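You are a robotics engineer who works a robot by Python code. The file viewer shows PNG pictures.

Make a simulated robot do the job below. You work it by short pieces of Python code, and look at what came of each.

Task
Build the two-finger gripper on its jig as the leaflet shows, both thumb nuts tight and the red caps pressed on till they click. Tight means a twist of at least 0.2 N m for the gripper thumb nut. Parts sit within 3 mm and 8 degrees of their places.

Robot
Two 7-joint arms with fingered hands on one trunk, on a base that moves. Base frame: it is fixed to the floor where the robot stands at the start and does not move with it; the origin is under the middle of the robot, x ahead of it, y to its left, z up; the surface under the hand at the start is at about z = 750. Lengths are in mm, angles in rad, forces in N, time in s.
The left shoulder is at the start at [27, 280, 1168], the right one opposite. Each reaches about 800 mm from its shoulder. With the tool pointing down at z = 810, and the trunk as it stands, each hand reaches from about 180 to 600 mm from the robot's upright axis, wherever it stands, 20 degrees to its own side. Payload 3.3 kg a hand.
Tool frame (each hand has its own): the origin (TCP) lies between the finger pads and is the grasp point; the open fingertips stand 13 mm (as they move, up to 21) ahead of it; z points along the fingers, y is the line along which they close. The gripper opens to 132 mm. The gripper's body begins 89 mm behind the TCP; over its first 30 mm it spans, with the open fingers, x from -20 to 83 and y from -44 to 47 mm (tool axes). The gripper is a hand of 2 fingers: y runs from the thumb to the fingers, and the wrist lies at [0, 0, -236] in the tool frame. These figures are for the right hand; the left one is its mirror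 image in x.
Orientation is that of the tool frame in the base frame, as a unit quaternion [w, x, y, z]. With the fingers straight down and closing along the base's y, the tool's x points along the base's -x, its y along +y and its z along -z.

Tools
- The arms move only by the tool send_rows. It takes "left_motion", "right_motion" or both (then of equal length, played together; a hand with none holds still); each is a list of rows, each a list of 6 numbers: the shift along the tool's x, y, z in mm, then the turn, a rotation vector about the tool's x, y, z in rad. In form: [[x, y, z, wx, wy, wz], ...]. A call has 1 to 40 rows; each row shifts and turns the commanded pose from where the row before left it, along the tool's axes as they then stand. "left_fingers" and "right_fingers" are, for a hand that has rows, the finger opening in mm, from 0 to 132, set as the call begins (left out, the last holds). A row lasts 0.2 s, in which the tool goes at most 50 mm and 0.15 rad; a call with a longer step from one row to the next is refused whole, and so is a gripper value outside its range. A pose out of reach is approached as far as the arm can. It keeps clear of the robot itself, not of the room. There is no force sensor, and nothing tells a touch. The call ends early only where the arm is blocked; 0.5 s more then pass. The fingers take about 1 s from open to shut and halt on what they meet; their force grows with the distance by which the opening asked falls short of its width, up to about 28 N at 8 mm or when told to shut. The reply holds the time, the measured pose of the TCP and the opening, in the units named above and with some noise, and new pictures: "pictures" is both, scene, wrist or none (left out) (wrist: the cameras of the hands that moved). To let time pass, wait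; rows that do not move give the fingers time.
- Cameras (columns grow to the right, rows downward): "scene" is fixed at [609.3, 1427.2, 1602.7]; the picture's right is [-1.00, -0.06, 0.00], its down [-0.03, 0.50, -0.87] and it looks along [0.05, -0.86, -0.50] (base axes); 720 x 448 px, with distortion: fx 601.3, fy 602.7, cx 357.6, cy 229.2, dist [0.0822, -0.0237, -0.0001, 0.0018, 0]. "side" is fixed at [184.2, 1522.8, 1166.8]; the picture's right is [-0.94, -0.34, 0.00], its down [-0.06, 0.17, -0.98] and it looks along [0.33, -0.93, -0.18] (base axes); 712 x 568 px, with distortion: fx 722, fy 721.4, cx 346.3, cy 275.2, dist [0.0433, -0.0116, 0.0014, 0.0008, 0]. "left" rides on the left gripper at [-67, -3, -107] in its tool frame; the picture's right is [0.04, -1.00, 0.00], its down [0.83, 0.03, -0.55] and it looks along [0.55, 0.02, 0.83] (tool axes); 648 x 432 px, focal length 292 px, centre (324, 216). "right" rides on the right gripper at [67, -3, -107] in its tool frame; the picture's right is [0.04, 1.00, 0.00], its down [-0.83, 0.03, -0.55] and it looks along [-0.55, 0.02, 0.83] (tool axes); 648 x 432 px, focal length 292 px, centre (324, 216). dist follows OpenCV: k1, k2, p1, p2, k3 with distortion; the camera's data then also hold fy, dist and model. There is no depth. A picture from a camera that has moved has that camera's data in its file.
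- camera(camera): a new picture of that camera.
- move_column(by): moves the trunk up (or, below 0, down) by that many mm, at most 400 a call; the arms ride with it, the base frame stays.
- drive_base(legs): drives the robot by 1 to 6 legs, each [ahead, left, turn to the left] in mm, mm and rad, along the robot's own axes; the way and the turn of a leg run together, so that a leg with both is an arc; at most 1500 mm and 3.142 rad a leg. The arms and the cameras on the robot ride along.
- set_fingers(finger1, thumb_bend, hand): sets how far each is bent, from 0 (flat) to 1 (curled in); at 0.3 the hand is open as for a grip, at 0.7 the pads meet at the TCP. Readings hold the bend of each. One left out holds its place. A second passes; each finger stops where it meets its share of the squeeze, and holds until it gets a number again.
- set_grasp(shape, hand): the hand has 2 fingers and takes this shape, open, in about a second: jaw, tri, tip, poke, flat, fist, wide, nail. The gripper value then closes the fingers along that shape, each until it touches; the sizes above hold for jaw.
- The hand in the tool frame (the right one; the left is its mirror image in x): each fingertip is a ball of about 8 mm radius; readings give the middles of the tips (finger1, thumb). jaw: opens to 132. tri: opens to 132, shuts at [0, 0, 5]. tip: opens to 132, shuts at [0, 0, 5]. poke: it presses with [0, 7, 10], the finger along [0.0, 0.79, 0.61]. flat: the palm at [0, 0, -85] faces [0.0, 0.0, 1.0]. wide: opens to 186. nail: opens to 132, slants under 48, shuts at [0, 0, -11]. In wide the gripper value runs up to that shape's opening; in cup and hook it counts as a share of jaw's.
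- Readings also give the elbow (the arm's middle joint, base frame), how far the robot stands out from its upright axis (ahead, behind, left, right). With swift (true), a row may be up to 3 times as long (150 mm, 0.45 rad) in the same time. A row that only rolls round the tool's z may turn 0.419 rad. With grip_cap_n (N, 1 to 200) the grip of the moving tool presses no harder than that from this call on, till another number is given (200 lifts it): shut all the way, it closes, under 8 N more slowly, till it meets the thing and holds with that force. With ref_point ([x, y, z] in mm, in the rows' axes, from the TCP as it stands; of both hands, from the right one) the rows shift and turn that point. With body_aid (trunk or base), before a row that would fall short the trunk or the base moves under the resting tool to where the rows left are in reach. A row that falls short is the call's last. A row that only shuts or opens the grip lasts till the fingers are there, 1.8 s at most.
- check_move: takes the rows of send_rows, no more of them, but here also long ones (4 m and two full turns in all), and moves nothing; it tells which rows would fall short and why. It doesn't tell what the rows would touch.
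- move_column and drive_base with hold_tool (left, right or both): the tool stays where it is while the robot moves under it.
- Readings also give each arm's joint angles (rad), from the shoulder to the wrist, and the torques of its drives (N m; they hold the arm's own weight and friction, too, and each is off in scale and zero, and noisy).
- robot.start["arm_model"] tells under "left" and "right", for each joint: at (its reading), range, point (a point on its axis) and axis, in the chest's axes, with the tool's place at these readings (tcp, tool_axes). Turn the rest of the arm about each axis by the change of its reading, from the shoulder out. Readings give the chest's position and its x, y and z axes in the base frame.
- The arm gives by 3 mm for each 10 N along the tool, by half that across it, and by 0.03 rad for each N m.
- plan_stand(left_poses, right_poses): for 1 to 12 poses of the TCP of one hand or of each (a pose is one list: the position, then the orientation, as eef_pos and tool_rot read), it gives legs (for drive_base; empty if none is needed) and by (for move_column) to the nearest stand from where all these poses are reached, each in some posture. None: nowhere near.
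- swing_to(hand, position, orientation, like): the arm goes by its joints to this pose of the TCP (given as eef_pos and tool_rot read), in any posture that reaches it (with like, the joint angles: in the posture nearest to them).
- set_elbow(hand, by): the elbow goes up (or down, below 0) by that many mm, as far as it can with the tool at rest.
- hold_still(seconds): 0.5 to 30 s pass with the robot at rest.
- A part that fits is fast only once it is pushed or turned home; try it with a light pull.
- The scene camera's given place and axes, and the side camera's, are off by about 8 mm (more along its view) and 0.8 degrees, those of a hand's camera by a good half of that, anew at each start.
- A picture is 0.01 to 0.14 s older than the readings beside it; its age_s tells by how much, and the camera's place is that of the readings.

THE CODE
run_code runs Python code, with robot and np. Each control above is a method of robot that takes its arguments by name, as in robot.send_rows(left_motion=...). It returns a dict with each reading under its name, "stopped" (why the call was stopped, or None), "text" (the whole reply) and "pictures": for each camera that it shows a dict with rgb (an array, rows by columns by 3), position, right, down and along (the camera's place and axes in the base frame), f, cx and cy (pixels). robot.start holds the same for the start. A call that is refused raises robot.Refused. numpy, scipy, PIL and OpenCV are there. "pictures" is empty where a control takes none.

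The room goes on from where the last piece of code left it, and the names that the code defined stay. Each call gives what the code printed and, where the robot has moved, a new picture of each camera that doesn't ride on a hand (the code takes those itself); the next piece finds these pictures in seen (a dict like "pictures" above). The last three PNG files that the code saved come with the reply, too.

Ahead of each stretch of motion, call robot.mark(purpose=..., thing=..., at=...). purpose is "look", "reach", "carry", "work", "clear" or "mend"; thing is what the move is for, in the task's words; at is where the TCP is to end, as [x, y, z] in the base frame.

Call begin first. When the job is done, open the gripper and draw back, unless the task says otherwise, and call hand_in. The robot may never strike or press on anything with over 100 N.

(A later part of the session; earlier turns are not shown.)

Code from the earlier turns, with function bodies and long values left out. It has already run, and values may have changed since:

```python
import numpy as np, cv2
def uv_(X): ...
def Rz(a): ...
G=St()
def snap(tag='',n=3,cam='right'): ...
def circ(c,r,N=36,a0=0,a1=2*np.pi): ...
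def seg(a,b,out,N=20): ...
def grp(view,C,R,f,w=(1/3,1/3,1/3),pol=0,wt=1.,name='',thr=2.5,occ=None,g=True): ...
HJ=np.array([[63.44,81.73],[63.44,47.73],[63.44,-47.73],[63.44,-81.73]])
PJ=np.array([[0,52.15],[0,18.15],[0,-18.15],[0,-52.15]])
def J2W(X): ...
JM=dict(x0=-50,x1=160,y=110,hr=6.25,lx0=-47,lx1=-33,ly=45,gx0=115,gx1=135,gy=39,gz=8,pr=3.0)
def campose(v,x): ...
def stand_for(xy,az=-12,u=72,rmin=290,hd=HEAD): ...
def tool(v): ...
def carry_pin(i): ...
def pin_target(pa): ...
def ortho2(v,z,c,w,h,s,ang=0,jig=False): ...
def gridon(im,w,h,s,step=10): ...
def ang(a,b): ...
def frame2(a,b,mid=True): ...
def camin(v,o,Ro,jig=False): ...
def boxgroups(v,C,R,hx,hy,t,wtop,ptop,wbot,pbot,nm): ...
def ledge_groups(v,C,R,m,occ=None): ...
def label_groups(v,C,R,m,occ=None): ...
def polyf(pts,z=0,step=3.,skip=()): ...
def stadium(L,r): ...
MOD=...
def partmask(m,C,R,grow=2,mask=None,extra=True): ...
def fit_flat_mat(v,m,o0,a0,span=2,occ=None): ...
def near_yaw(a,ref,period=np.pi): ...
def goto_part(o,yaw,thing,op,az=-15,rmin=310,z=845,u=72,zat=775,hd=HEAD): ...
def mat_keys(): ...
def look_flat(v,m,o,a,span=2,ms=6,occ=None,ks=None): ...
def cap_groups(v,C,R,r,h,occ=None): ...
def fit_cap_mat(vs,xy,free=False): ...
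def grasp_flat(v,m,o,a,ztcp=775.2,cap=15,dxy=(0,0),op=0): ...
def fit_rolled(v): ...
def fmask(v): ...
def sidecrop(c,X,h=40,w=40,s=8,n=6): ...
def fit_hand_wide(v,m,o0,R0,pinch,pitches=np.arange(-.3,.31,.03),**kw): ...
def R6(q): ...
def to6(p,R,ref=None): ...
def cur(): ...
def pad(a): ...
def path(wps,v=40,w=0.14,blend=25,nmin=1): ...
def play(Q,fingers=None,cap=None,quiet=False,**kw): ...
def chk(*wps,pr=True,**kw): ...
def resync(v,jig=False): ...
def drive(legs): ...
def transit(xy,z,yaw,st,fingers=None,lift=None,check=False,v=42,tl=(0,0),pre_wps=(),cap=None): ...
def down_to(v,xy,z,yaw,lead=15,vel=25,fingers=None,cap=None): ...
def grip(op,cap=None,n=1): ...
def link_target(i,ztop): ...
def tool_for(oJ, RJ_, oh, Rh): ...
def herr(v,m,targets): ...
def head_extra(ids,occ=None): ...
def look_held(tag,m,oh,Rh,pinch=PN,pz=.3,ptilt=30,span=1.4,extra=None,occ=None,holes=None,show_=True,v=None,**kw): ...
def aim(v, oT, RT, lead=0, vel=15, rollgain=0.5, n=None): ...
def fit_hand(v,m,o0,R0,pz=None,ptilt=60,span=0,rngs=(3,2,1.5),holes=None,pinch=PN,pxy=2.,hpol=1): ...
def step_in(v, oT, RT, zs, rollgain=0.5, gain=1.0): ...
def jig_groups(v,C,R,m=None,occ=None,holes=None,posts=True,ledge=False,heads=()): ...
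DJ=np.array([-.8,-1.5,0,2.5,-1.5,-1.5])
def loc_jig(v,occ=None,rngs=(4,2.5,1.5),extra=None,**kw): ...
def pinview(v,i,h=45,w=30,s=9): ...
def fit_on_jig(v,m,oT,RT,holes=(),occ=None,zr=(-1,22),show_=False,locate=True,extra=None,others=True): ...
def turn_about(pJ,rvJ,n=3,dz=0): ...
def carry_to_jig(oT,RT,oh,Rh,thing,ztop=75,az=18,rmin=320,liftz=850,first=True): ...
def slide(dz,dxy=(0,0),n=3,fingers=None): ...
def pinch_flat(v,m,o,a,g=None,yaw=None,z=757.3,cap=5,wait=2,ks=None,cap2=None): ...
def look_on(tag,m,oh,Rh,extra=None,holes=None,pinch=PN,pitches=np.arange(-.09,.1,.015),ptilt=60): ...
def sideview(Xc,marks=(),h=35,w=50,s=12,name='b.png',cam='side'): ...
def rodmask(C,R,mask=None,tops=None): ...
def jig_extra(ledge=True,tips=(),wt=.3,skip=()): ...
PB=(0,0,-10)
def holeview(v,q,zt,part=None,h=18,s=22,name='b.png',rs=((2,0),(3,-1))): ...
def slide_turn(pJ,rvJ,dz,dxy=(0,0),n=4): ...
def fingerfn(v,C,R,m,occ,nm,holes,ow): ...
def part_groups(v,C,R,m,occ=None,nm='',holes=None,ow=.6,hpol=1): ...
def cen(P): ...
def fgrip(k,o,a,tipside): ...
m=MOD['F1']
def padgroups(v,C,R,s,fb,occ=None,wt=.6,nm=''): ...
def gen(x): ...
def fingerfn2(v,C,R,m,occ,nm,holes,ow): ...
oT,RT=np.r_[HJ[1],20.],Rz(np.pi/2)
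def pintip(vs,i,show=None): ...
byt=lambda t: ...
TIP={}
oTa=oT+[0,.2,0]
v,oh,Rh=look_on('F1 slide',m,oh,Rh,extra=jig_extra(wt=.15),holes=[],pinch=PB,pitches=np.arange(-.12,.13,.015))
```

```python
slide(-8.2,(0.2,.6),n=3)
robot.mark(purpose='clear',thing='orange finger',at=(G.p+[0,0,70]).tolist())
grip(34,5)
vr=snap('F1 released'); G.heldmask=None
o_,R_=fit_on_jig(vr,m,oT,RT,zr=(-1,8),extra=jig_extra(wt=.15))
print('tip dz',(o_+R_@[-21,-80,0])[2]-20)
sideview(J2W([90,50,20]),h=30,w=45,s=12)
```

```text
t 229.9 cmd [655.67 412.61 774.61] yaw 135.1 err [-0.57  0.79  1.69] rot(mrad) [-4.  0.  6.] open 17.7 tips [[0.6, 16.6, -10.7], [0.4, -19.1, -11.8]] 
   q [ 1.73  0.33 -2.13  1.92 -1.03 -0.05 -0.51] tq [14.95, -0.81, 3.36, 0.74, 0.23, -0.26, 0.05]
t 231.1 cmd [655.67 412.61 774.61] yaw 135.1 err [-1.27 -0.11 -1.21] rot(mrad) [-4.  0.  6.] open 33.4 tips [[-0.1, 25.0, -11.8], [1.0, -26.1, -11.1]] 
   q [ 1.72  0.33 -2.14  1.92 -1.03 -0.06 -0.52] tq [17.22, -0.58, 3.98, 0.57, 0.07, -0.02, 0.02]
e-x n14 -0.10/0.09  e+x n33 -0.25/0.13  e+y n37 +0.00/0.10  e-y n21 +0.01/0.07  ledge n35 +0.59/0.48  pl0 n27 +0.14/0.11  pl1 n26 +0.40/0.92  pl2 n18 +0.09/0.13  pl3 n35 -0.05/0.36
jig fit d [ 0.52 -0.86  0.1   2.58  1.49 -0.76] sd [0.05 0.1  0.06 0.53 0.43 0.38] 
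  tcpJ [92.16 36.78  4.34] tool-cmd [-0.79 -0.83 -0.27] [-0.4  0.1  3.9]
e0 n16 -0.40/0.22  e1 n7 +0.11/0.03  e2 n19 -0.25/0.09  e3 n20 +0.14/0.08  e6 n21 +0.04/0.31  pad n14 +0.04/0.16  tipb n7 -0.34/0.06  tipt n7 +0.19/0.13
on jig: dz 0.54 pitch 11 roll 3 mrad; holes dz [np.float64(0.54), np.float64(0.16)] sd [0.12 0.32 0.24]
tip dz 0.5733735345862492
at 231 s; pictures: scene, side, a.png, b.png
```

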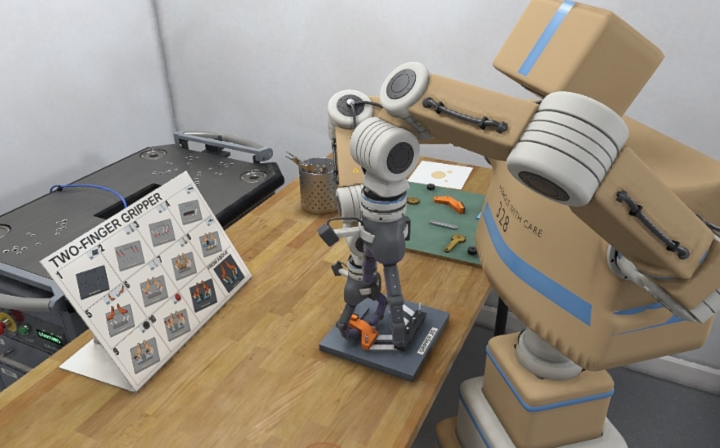

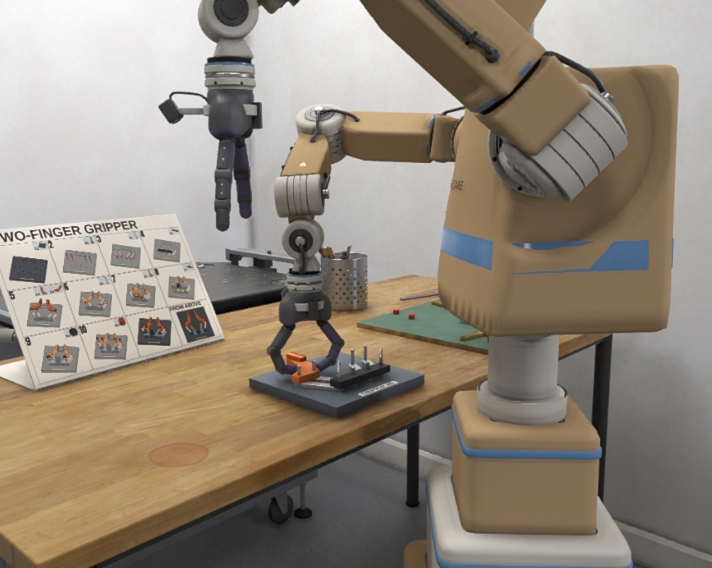

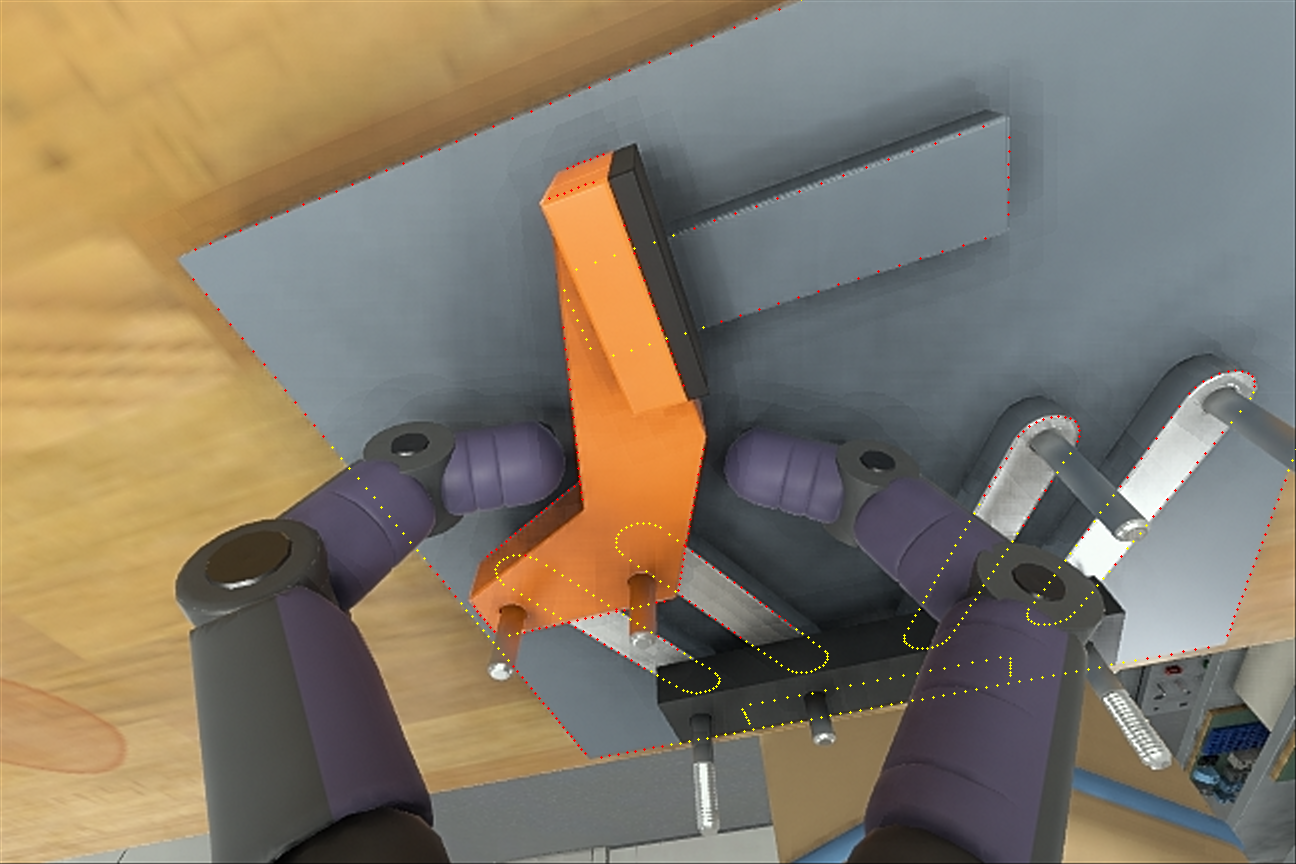

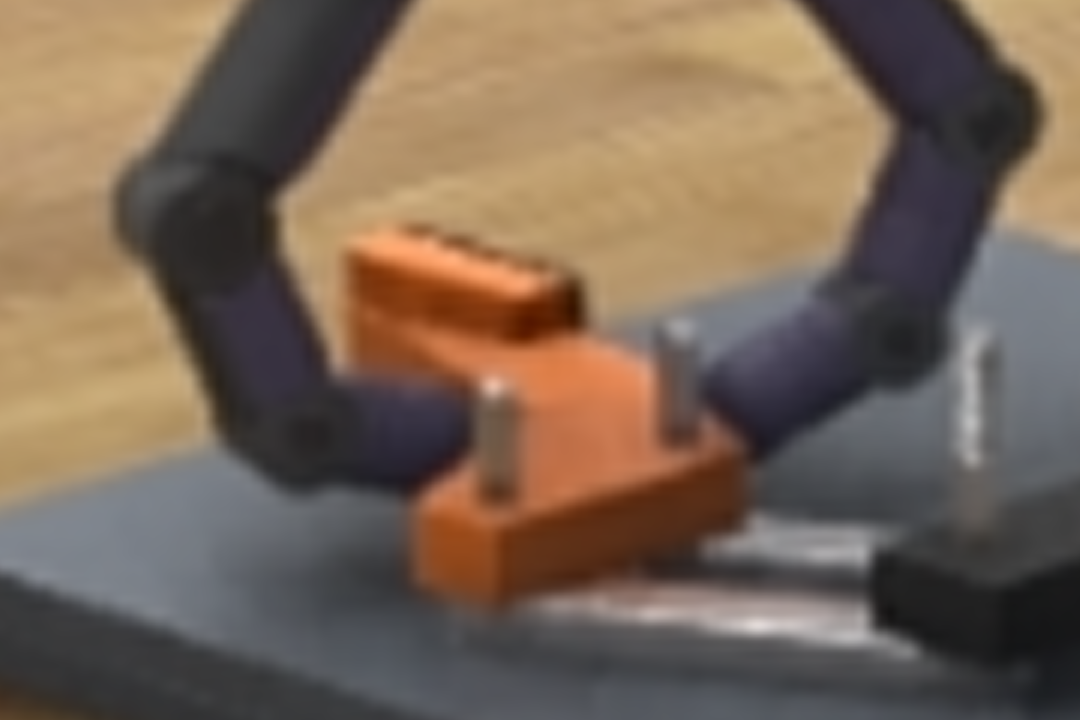

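```python
G.placed.append((m,oT,RT)); resync(vr,True); m=MOD['F2']
o,_=frame2('F2a','F2b',False); a=ang('F2a','F2b'); g,yaw=fgrip('F2',o,a,False); yaw=near_yaw(yaw,G.yaw,2*np.pi); print(g,np.degrees(yaw))
for u_,hd in ((72,.305),(40,.305),(20,.305),(40,.2),(20,.2)):
    st,r_,az_=stand_for(g,az=-10,rmin=305,u=u_,hd=hd); print(u_,hd,st.round(1),round(r_),round(az_),uv_(st[:2]).round(0))
```

```text
[ 413.02 -200.48  773.05] 120.41685355479939
72 0.305 [ 38.4 -92.9   0.3] 305 12 [ 72. -70.]
40 0.305 [ 20.  -54.7   0.3] 305 4 [ 40. -42.]
20 0.305 [ 10.3 -26.6   0.3] 305 -1 [ 20. -20.]
40 0.2 [ 37.4 -14.3   0.2] 305 4 [40.  2.]
20 0.2 [30.  19.1  0.2] 305 -2 [20. 29.]
at 231 s; pictures: none, as the robot has not moved
```

```python
r=goto_part(g,yaw,'orange finger',34,az=-10,rmin=305,zat=758,u=40,hd=.2)
v=snap('above F2')
o,a=look_flat(v,m,o,a)
```

```text
stand [ 37.4  -14.27   0.2 ] r 305 az 4 [40.    1.68]
base [ 43.3 -17.2   0.2] None
t 236.9 cmd [ 419.76 -201.91  845.  ] yaw 120.6 err [ 3.34 -1.69 -0.7 ] rot(mrad) [-4.  0. -7.] open 33.2 tips [[-0.1, 25.0, -11.8], [1.0, -26.1, -11.1]] 
   q [ 1.93  0.61 -2.12  2.11 -1.13  0.05 -0.46] tq [16.04, -1.5, 3.53, 0.1, 0.03, -0.12, -0.09]
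F2a n24 +0.15/0.15  F2b n24 +0.08/0.16  G1a n24 -0.25/0.10  G2a n24 -0.33/0.11  L3a n24 -0.06/0.21  L6a n24 -0.09/0.30  V1 n24 -0.11/0.29  V4 n9 +0.05/0.14
mat fit d [ 2.66  0.81 -0.64 -0.13  5.84  1.25] sd [0.13 0.08 0.11 0.47 0.59 0.25] 
  tool-cmd [ 5.4  -0.8  -1.24] [-4.7  6.4 -4. ]
h0 n28 +0.06/0.12  h1 n28 +0.07/0.15  e0 n21 -0.10/0.03  e1 n7 +0.48/0.02  e2 n19 +0.23/0.08  e3 n20 +0.17/0.08  e6 n21 +0.49/0.12  pad n14 +0.05/0.06  tipt n7 +0.88/0.02
part [ 426.77 -227.25  773.05] ang 9.03 in tool [21.92 10.48 70.81] dyaw 68.62 tcp [ 425.16 -202.71  843.76]
at 237 s; pictures: scene, side, a.png
```

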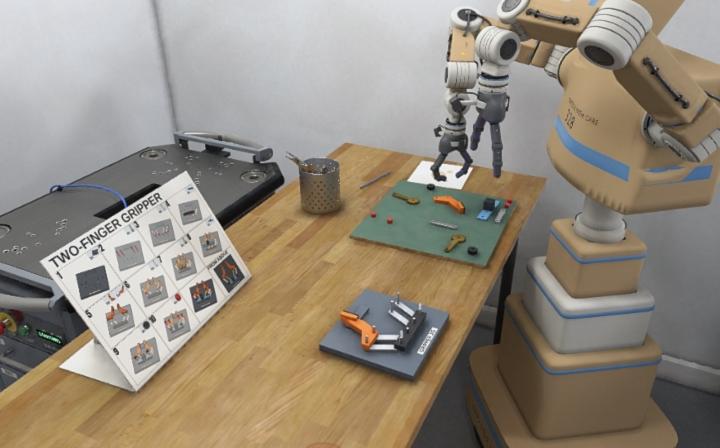

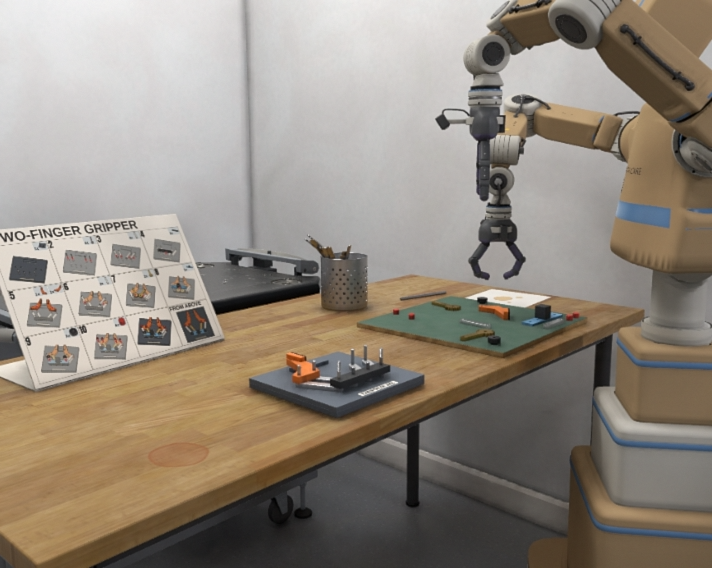

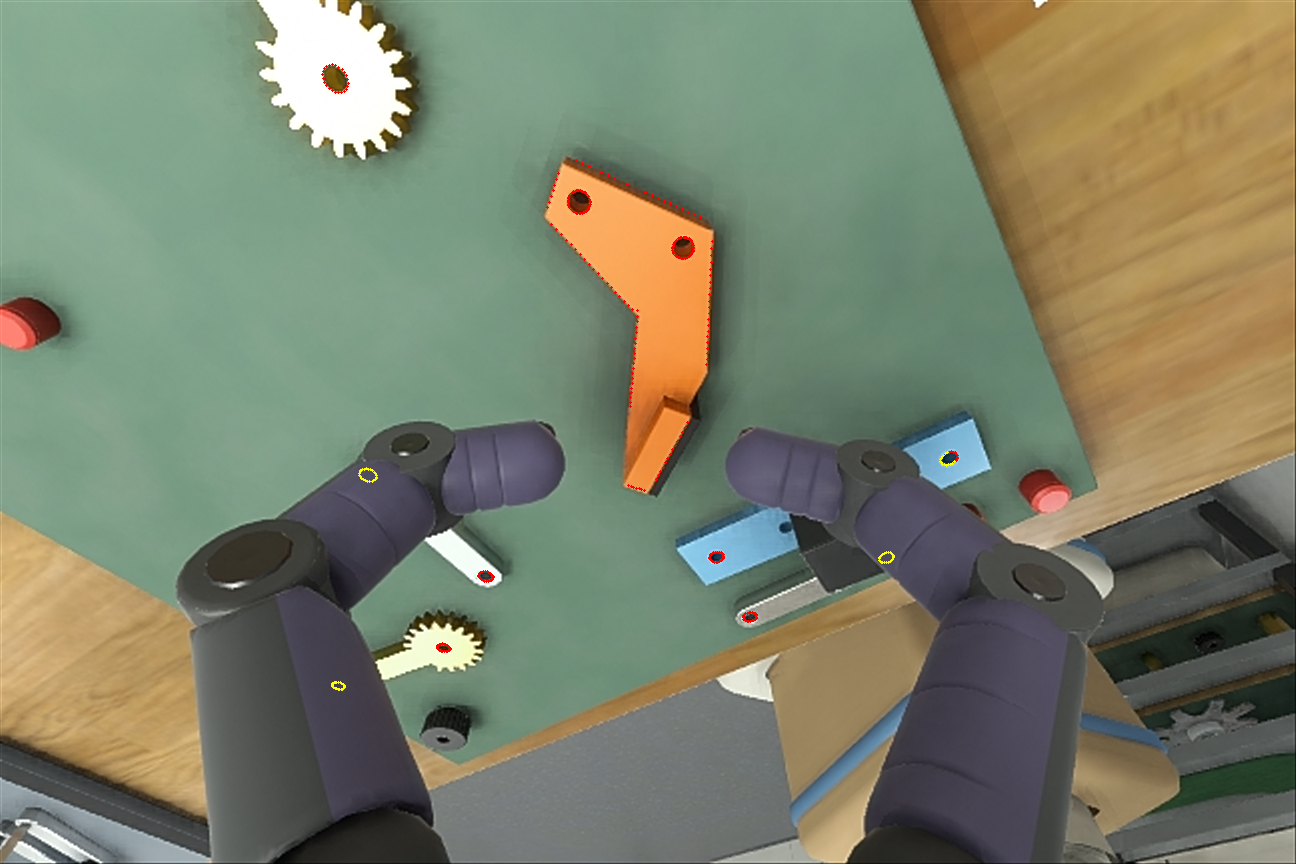

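```python
g,yaw=fgrip('F2',o,a,False); yaw=near_yaw(yaw,G.yaw,2*np.pi)
down_to(v,g,773.5,yaw)
v=snap('F2 low'); o,a=look_flat(v,m,o,a,ms=3)
g,yaw=fgrip('F2',o,a,False); tp,tR=tool(v); print('grip point in tool',tR.T@(g-tp))
```

```text
t 238.9 cmd [ 412.94 -200.44  773.5 ] yaw 120.4 err [-3.34  0.04  0.2 ] rot(mrad) [-3. -5. -0.] open 33.2 tips [[-0.1, 25.0, -11.8], [1.0, -26.1, -11.1]] 
   q [ 1.73  0.57 -2.17  2.05 -1.04 -0.14 -0.49] tq [16.21, -0.81, 3.9, 1.63, -0.02, -0.12, 0.04]
F2a n24 +0.09/0.39  F2b n24 +0.06/0.19  G2a n24 -0.29/0.13  L3a n19 -0.12/0.23  L6a n24 +0.19/1.00  V1 n24 -0.11/0.37
mat fit d [ 2.58 -0.51  0.02  1.28  3.85  1.25] sd [0.07 0.06 0.07 0.52 0.44 0.25] 
  tool-cmd [-0.82 -0.29  0.6 ] [-2.  -0.9  0.3]
h0 n28 +0.07/0.28  h1 n28 +0.06/0.14  e0 n21 -0.09/0.05  e1 n7 +0.58/0.02  e2 n19 +0.28/0.05  e3 n20 +0.52/0.30  e6 n21 +0.61/0.11  pad n14 +0.20/0.03  tipt n7 +1.14/0.02
part [ 426.79 -227.29  773.05] ang 9.05 in tool [30.33  0.81  1.11] dyaw 68.60 tcp [ 412.12 -200.73  774.1 ]
grip point in tool [ 0.2  -0.84  1.04]
at 239 s; pictures: scene, side, a.png
```

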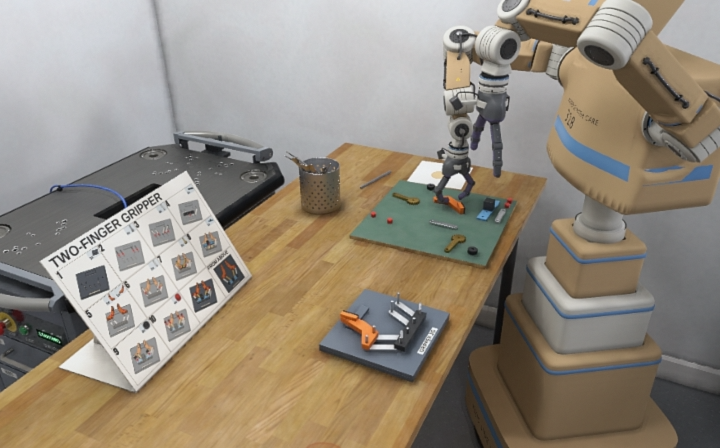

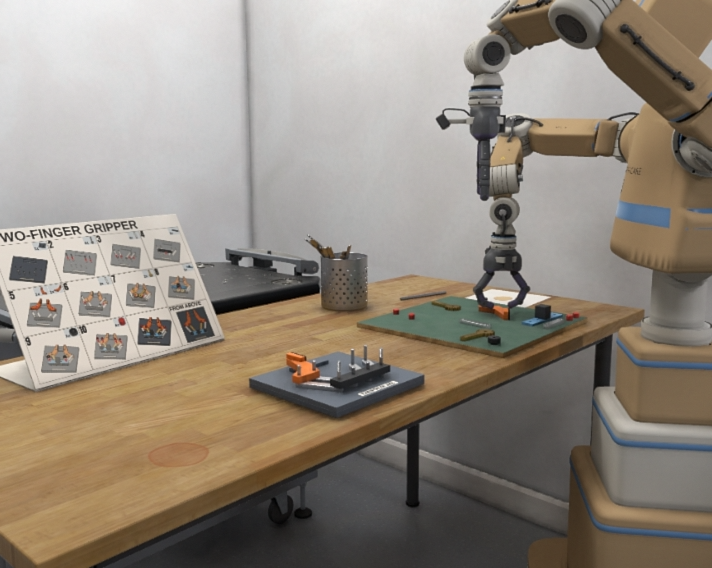

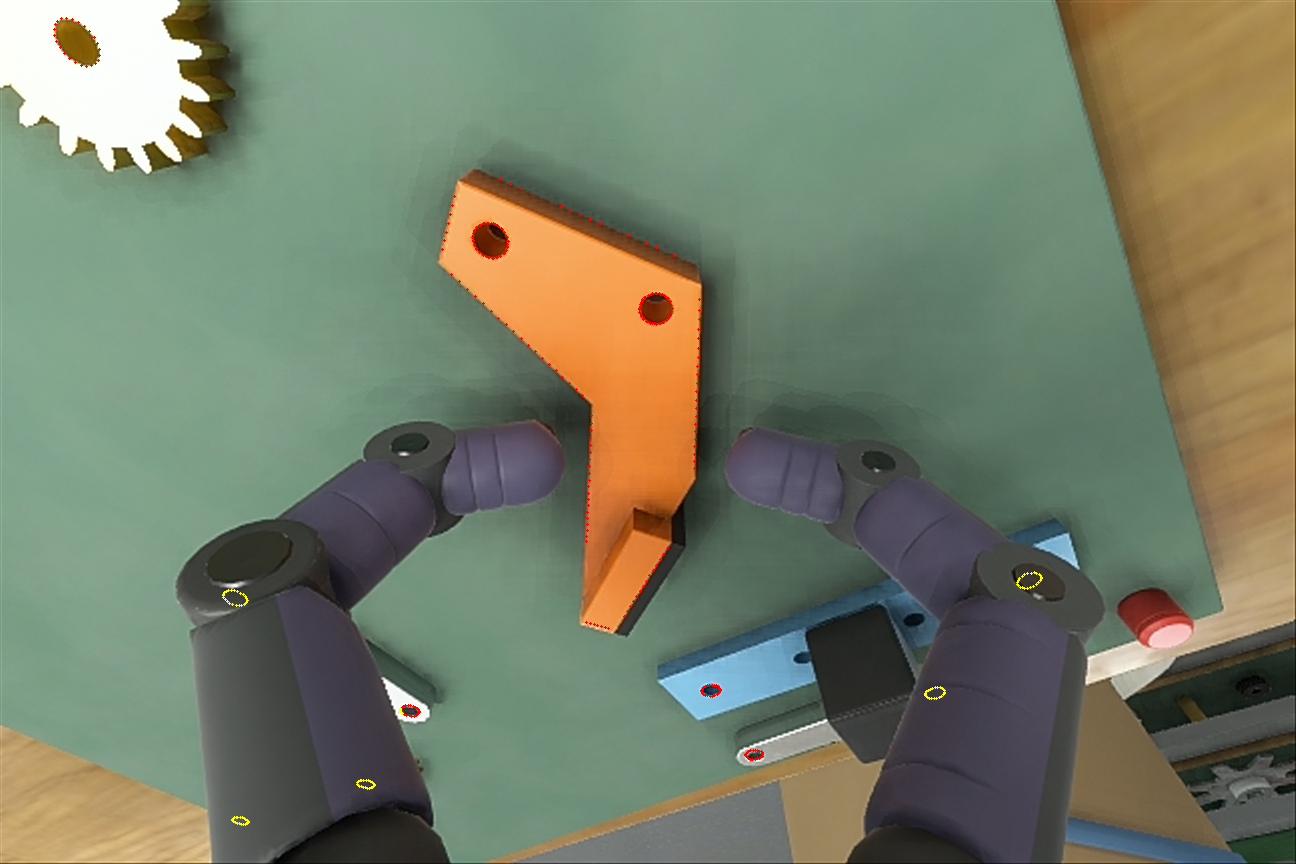

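```python
G.gone.add('F2'); FB=dict(h=8.1,xr=-26.4,yt=88.2)
g=g-.7*tR[:,0]
vg,oh,Rh=pinch_flat(v,m,o,a,g=g,yaw=near_yaw(yaw,G.yaw,2*np.pi),cap=5,cap2=12,wait=3,z=758.0)
print(Rh.round(3))
G.zp=(-14.8,.6); o1,R1=fit_hand(vg,m,oh,Rh,pinch=PB)
```

```text
t 240.5 cmd [ 412.59 -199.88  758.  ] yaw 120.4 err [-2.19 -1.22  1.1 ] rot(mrad) [ 3.  1. -3.] open 26.2 tips [[-0.2, 19.3, -11.2], [-0.8, -20.7, -10.9]] 
   q [ 1.69  0.57 -2.18  2.01 -1.02 -0.17 -0.53] tq [15.1, -1.27, 3.64, 0.85, 0.26, -0.23, 0.1]
t 241.3 cmd [ 412.59 -199.88  758.  ] yaw 120.4 err [-1.79 -0.22 -0.1 ] rot(mrad) [ 3.  1. -3.] open 21.2 tips [[0.0, 16.8, -12.2], [0.4, -19.7, -11.5]] 
   q [ 1.69  0.57 -2.18  2.01 -1.02 -0.17 -0.53] tq [15.37, -1.54, 3.74, 1.18, -0.07, -0.06, 0.05]
L6a n23 -0.42/0.50  V1 n24 -0.20/0.12
mat fit d [-0.1   1.37  0.57 -1.27 -5.07  2.9 ] sd [0.51 0.81 0.79 3.28 2.98 2.36] 
  tool-cmd [-1.75  0.78  0.28] [ 2.3 -4.8  0.4]
h0 n28 +0.20/1.00  h1 n28 +0.18/0.19  e0 n21 +0.15/0.03  e1 n7 +0.78/0.03  e2 n16 +0.51/0.05  e3 n13 +0.34/0.25  e6 n11 +1.28/0.05  pad n14 +0.16/0.06  tipt n7 -0.14/0.03
tcp [ 410.84 -199.1   758.28] part in tool [ 30.56   0.47 -14.76] opening 21.2
[[ 0.36 -0.93  0.  ]
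 [-0.93 -0.36 -0.01]
 [ 0.01  0.   -1.  ]]
h0 n28 +0.10/0.07  h1 n28 +0.02/0.10  e0 n21 -0.26/0.06  e1 n7 +0.11/0.10  e2 n15 +0.02/0.05  e3 n14 +0.23/0.10  e6 n11 +0.51/0.16  pad n14 +0.11/0.10  tipt n7 -0.31/0.09
in hand o [ 30.88   0.8  -15.73] zp -15.45 pitch -9 roll 10 change [ 0.37  0.05 -0.68] [15.1  9.8  6.5]
at 241 s; pictures: scene, side, b.png
```

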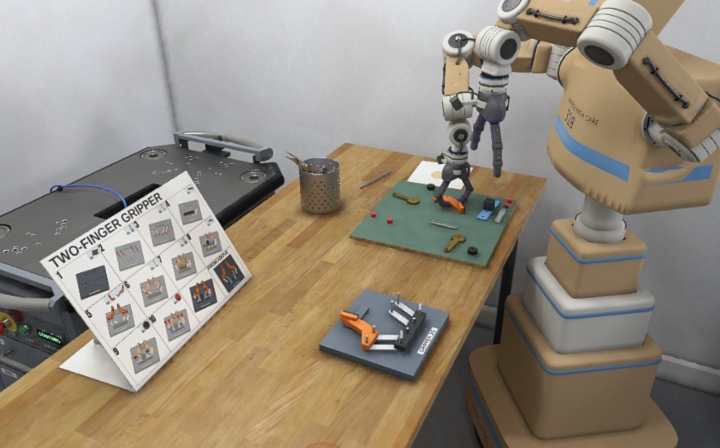

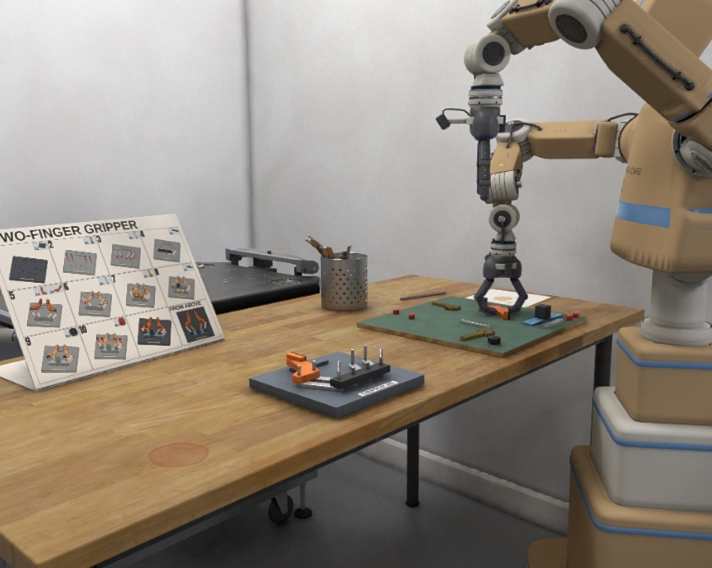

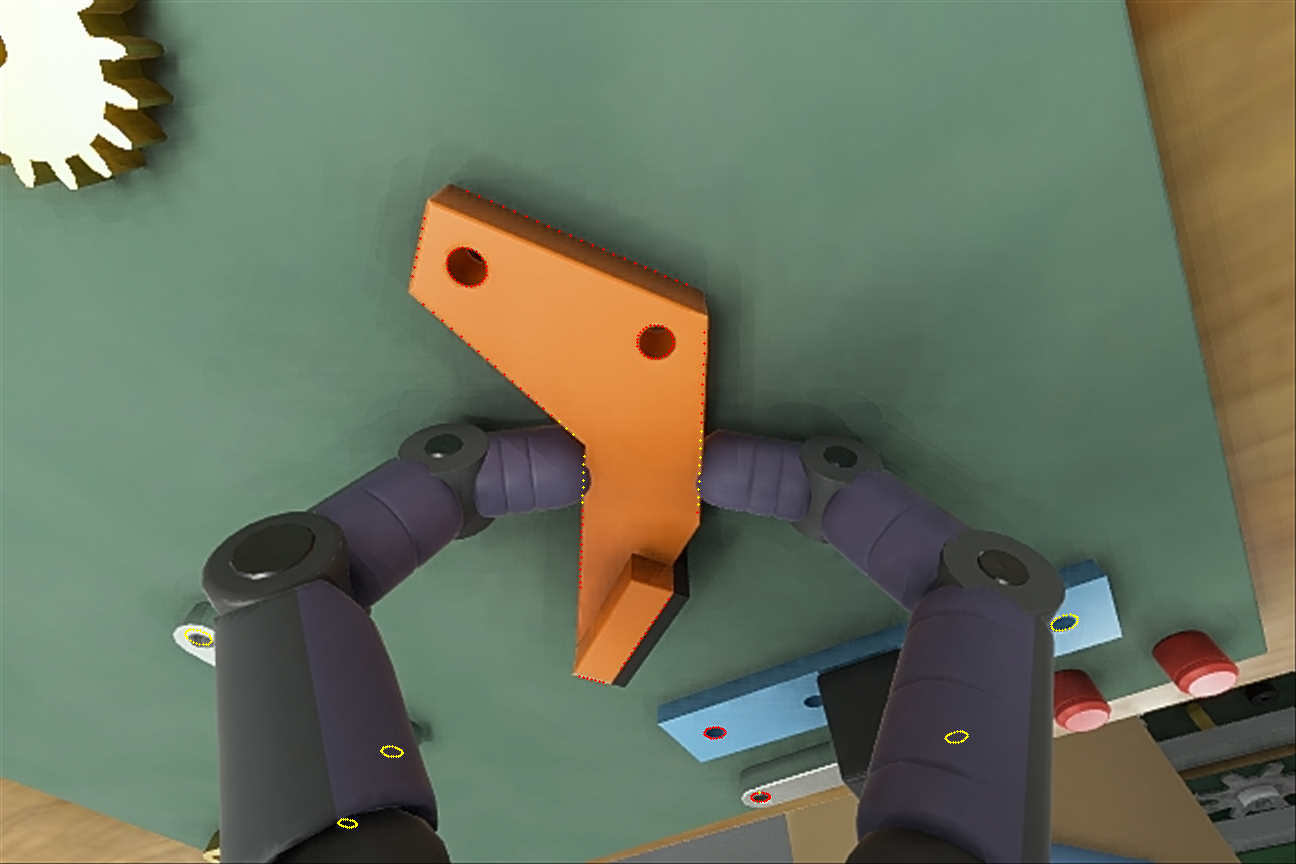

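```python
oT,RT=np.r_[HJ[2],20.],Rz(-np.pi/2); G.zp=(-15.4,.6)
r=carry_to_jig(oT,RT,o1,Rh,'orange finger',ztop=76)
v=snap('F2 above jig')
oh,Rh=fit_hand_wide(v,m,o1,R1,PB,pitches=np.arange(-.12,.13,.02))
v,oh,Rh=look_held('',m,oh,Rh,pinch=PB,extra=jig_extra(wt=.15),v=v)
E=herr(v,m,[HJ[2],HJ[3]])
```

```text
stand [256.95 414.6    0.3 ] 320 18.504216813287524 q [625.74 343.62 830.26  -0.04   0.01   0.  ]
base [252.7 412.6   0.3] None
t 249.4 cmd [621.42 341.26 830.26] yaw -2.2 err [0.88 0.24 0.44] rot(mrad) [ 5. -5. -1.] open 20.6 tips [[0.0, 16.8, -12.2], [0.4, -19.7, -11.5]] 
   q [ 1.76  0.38 -1.93  2.03 -1.24 -0.    1.97] tq [16.25, -1.69, 4.31, 0.1, 0.14, 0.1, 0.01]
coarse 78.96237572427367 2.7755575615628914e-17 [ 0.    0.   -0.01]
h0 n27 +0.03/0.19  h1 n28 +0.05/0.17  e0 n21 -0.16/0.10  e1 n7 -0.01/0.03  e2 n15 -0.15/0.04  e3 n13 +0.73/0.09  e6 n11 +0.12/0.18  pad n14 +0.31/0.10  tipt n7 -0.46/0.16
in hand o [ 30.87   0.8  -15.69] zp -15.19 pitch -16 roll -1 change [0.03 0.11 0.26] [-11.    6.9  -1.2]
h0 n27 +0.03/0.19  h1 n28 +0.05/0.17  e0 n21 -0.16/0.10  e1 n7 -0.01/0.03  e2 n15 -0.15/0.04  e3 n13 +0.74/0.09  e6 n11 +0.12/0.18  pad n14 +0.31/0.10  tipt n7 -0.46/0.16
in hand o [ 30.87   0.8  -15.69] zp -15.19 pitch -16 roll -1 change [0. 0. 0.] [ 0.  0. -0.]
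e+x n2 +0.14/0.01  e+y n31 +0.02/0.06  e-y n25 -0.01/0.07  lab n2 +0.41/0.31  pl0 n32 -0.02/0.13  pl1 n44 -0.36/0.44  pl2 n30 +0.01/0.37  pl3 n45 -0.36/0.70
jig fit d [-0.69 -0.41  0.78 -5.16 -0.96  0.08] sd [0.28 0.26 0.18 1.23 1.13 0.74] 
  tcpJ [ 90.04 -41.51  61.64] tool-cmd [ 0.38 -0.47  1.38] [-0.8 -1.8 -1.4]
hole bottoms - pins: [[-2.68, -4.21, 65.28], [-2.93, -4.21, 65.62]] tilt mrad [ 10. -12.]
at 249 s; pictures: scene, side, a.png
```

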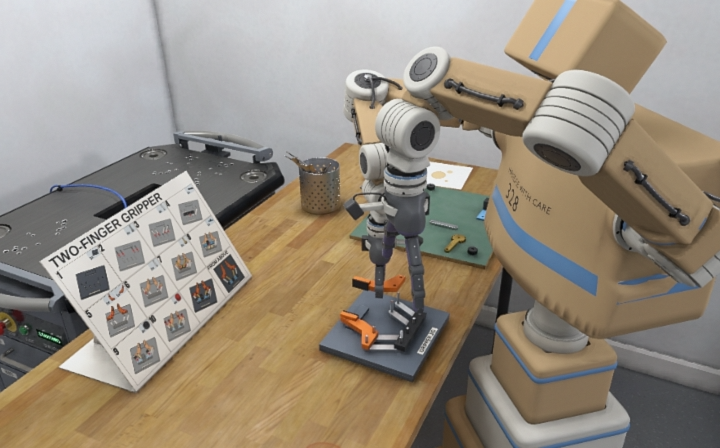

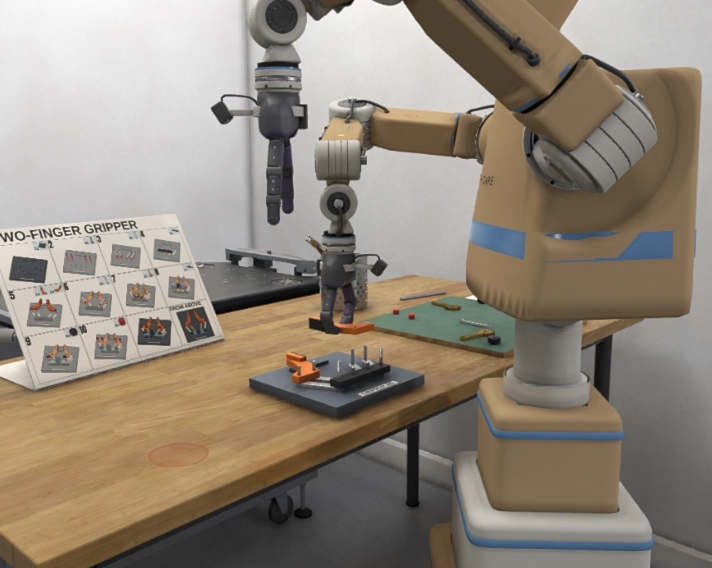

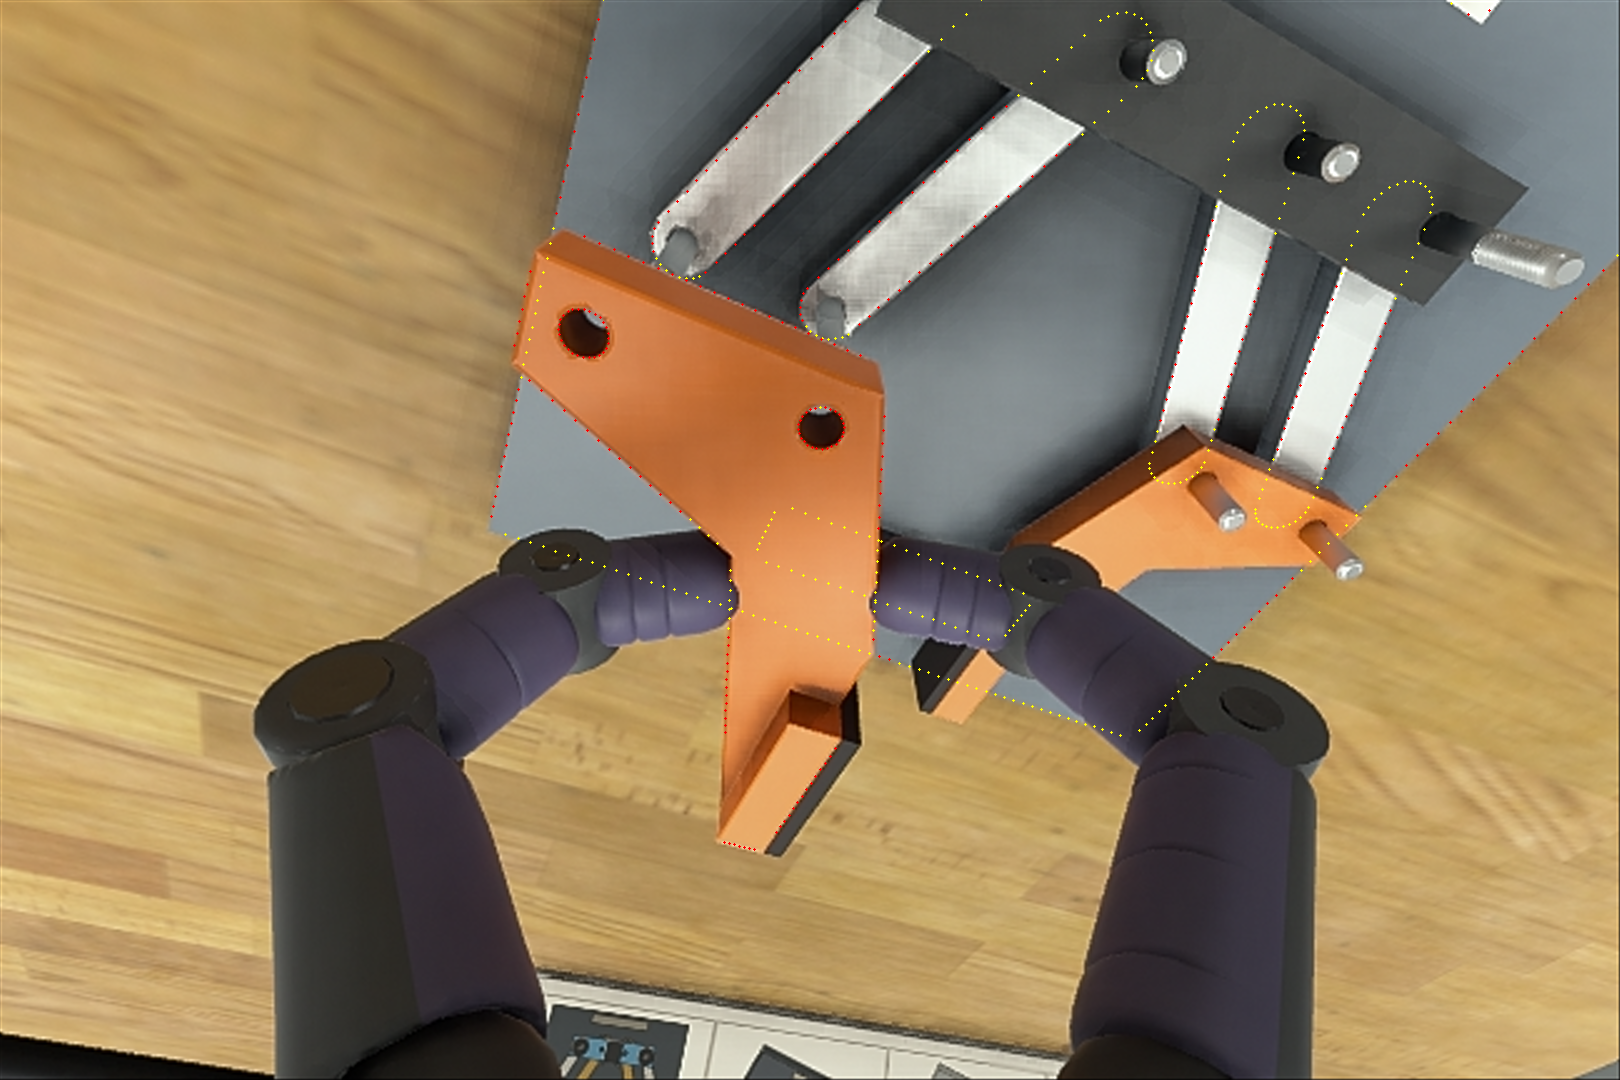

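```python
PH=[50,33,33,50]
def jig_extra(ledge=True,posts=(),wt=.15,skip=(),bar=False):
    cache={}
    def ex(C,R):
        v=G.curv; gs=[]
        if 'm' not in cache:
            C0,R0=campose(v,DJ); cache['m']=[]
            hm=G.heldmask if G.heldmask is not None else np.zeros((432,648),np.uint8); cache['h']=hm
            for i,(mm,po,pR) in enumerate(G.placed):
                mk=hm.copy(); G.rodz=po[2]; rodmask(C0,R0,mk)
                for j,(m2,o2,R2_) in enumerate(G.placed):
                    if j!=i and (o2[2]>po[2]+1 or (o2[2]>po[2]-1 and np.linalg.norm(o2[:2]-C0[:2])<np.linalg.norm(po[:2]-C0[:2]))): partmask(m2,R2_.T@(C0-o2),R2_.T@R0,3,mk)
                cache['m'].append(mk)
        if ledge: gs+=ledge_groups(v,C,R,JM,G.curocc)
        for i in posts: gs.append(grp(v,C,R,circ([*PJ[i],PH[i]-1.3],2.95,20),pol=-1,wt=.5,name='pt%d'%i,occ=cache['h'],thr=8))
        for i,((mm,po,pR),mk) in enumerate(zip(G.placed,cache['m'])):
            if i in skip: continue
            Cp,Rp=pR.T@(C-po),pR.T@R
            if mm is MOD['bar']:
                if bar:
                    for sgn in (1,-1):
                        z=-12 if Cp[1]*sgn>12 else 0
                        gs.append(grp(v,Cp,Rp,seg((-60,12*sgn,z),(60,12*sgn,z),(0,sgn,0),50),pol=1,wt=.3,name='bar%+d'%sgn,occ=mk,thr=10))
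            elif 'fn' in mm: gs+=[dict(g,name='pl%d'%i) for g in mm['fn'](v,Cp,Rp,mm,mk,'',[],wt)]
            elif mm.get('land',True): gs.append(grp(v,Cp,Rp,mm['out'],mm['ow'],mm['opol'],wt,'pl%d'%i,occ=mk,thr=6,g=mm.get('g',True)))
        return gs
    return ex
EX=lambda: jig_extra(posts=(1,2),bar=True)
v,oh,Rh=look_held('',m,oh,Rh,pinch=PB,extra=EX(),v=v)
E=herr(v,m,[HJ[2],HJ[3]])
```

```text
h0 n27 +0.03/0.19  h1 n28 +0.05/0.17  e0 n21 -0.16/0.10  e1 n7 -0.01/0.03  e2 n15 -0.15/0.04  e3 n13 +0.74/0.09  e6 n11 +0.12/0.18  pad n14 +0.31/0.10  tipt n7 -0.46/0.16
in hand o [ 30.87   0.8  -15.69] zp -15.19 pitch -16 roll -1 change [0. 0. 0.] [-0.  0. -0.]
e+x n2 +0.18/0.04  e+y n31 +0.00/0.06  e-y n25 -0.05/0.11  lab n2 +0.57/0.17  pt1 n19 -0.16/0.68  pt2 n17 -0.24/0.32  pl0 n32 +0.03/0.48  pl1 n44 -0.33/0.28  pl2 n30 +0.01/0.73  pl3 n44 -0.40/0.85  bar+1 n21 -0.38/0.14  bar-1 n6 +0.58/0.05  pl5 n77 -0.01/0.53
jig fit d [-0.91 -0.81  0.39 -3.02 -2.22 -0.71] sd [0.18 0.12 0.11 0.66 0.99 0.62] 
  tcpJ [ 89.98 -41.73  61.4 ] tool-cmd [ 0.24 -0.65  1.14] [ 0.6 -3.8 -2.2]
hole bottoms - pins: [[-2.75, -4.41, 64.99], [-3.03, -4.41, 65.26]] tilt mrad [  8. -11.]
at 249 s; pictures: a.png
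```

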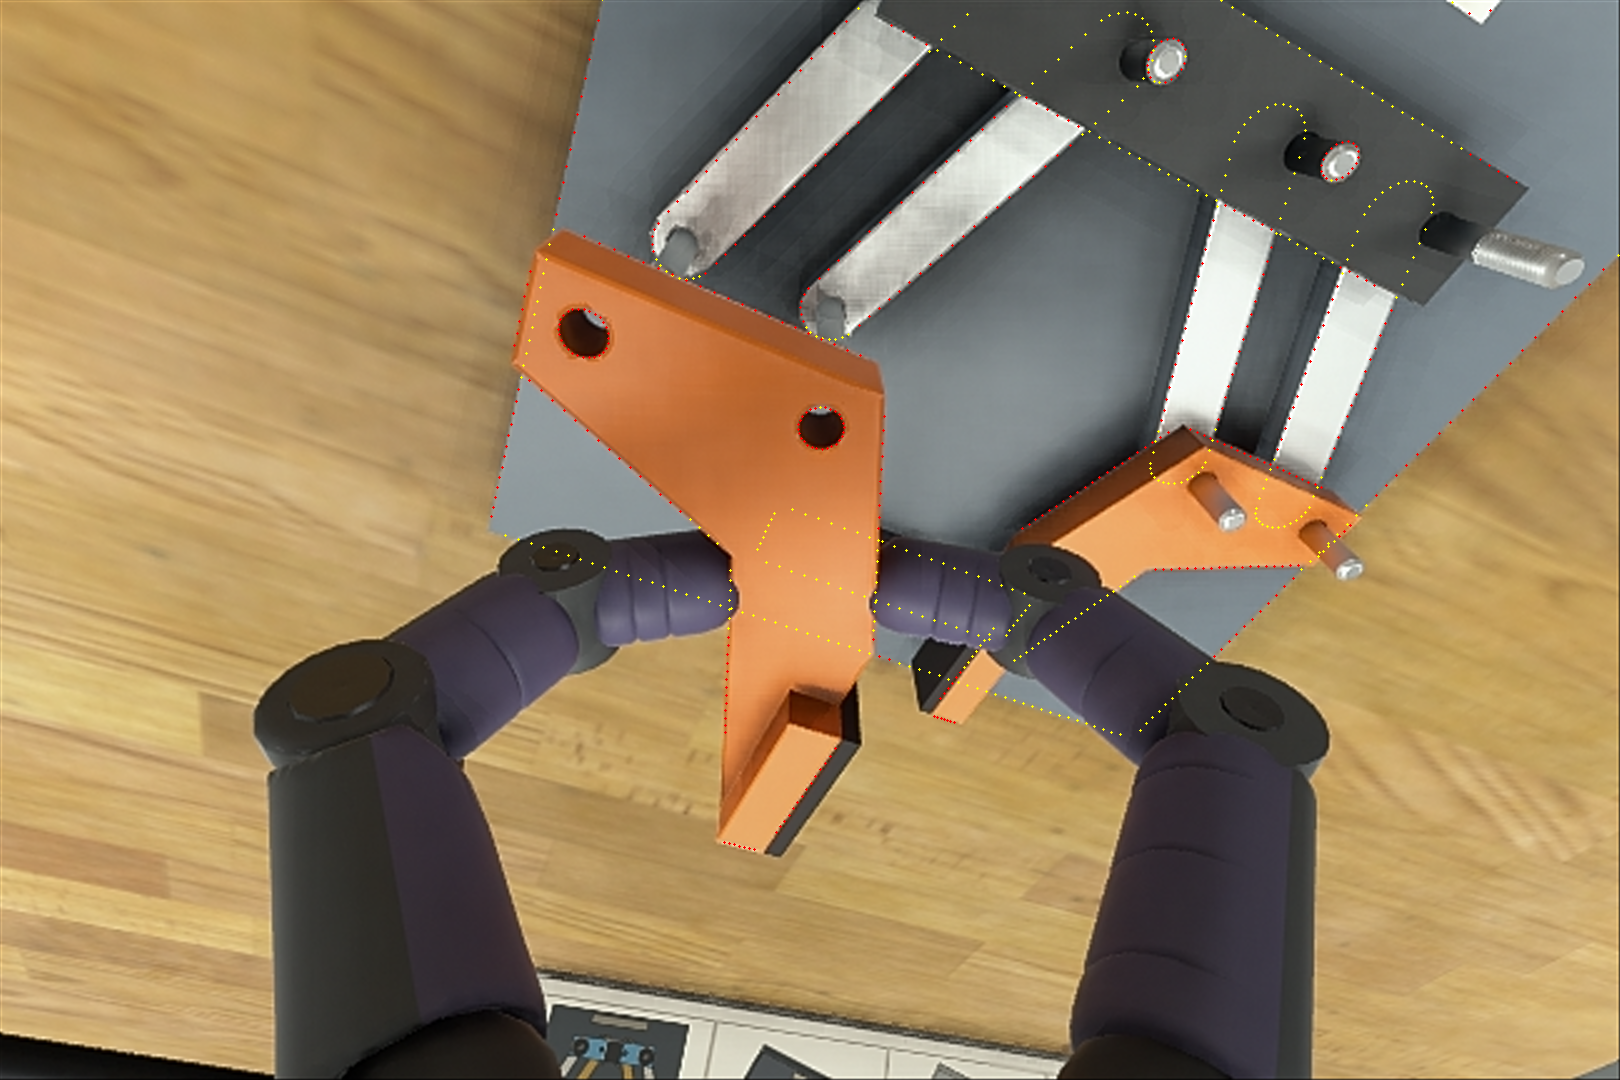

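```python
oTa=oT+[-.15,-.2,0]
aim(v,np.r_[oTa[:2],52.3],RT,lead=8,rollgain=.7)
v,oh,Rh=look_held('F2 near',m,oh,Rh,pinch=PB,extra=EX())
E=herr(v,m,[TIP[2],TIP[3]])
```

```text
t 250.2 cmd [625.73 343.73 807.01] yaw -1.9 err [ 1.47  0.87 -1.31] rot(mrad) [-4.  3.  0.] open 20.6 tips [[0.0, 16.8, -12.2], [0.4, -19.7, -11.5]] 
   q [ 1.7   0.36 -1.96  1.97 -1.22 -0.06  1.92] tq [17.12, -1.22, 4.4, 1.29, 0.05, -0.07, 0.11]
h0 n28 +0.14/0.10  h1 n28 +0.05/0.15  e0 n21 -0.16/0.19  e1 n7 -0.02/0.09  e2 n15 -0.13/0.03  e3 n13 +0.63/0.12  e6 n11 +0.14/0.13  pad n14 +0.29/0.07  tipt n7 -0.52/0.07
in hand o [ 30.88   0.82 -15.68] zp -15.19 pitch -16 roll 1 change [ 0.01 -0.01  0.  ] [ 1.7 -0.3  0.4]
e+x n8 +0.17/0.05  e+y n18 -0.05/0.05  e-y n35 -0.04/0.09  ledge n3 +0.76/0.03  pt1 n19 -0.29/0.73  pt2 n14 -0.21/1.15  pl0 n32 +0.21/0.47  pl1 n39 -0.59/0.23  pl2 n30 +0.01/0.79  pl3 n38 -0.57/0.74  bar+1 n17 -0.40/0.10  bar-1 n3 +0.69/0.04  pl5 n75 -0.20/0.61
jig fit d [-0.64 -1.32  0.28 -1.97  0.61 -0.07] sd [0.14 0.1  0.09 0.58 0.86 0.59] 
  tcpJ [ 92.9  -37.43  36.32] tool-cmd [ 0.32 -0.34 -0.69] [-4.6  5.2  0. ]
hole bottoms - pins: [[0.31, -0.24, 39.75], [0.6, -0.0, 40.01]] tilt mrad [ 8. -5.]
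at 250 s; pictures: scene, side, a.png
```

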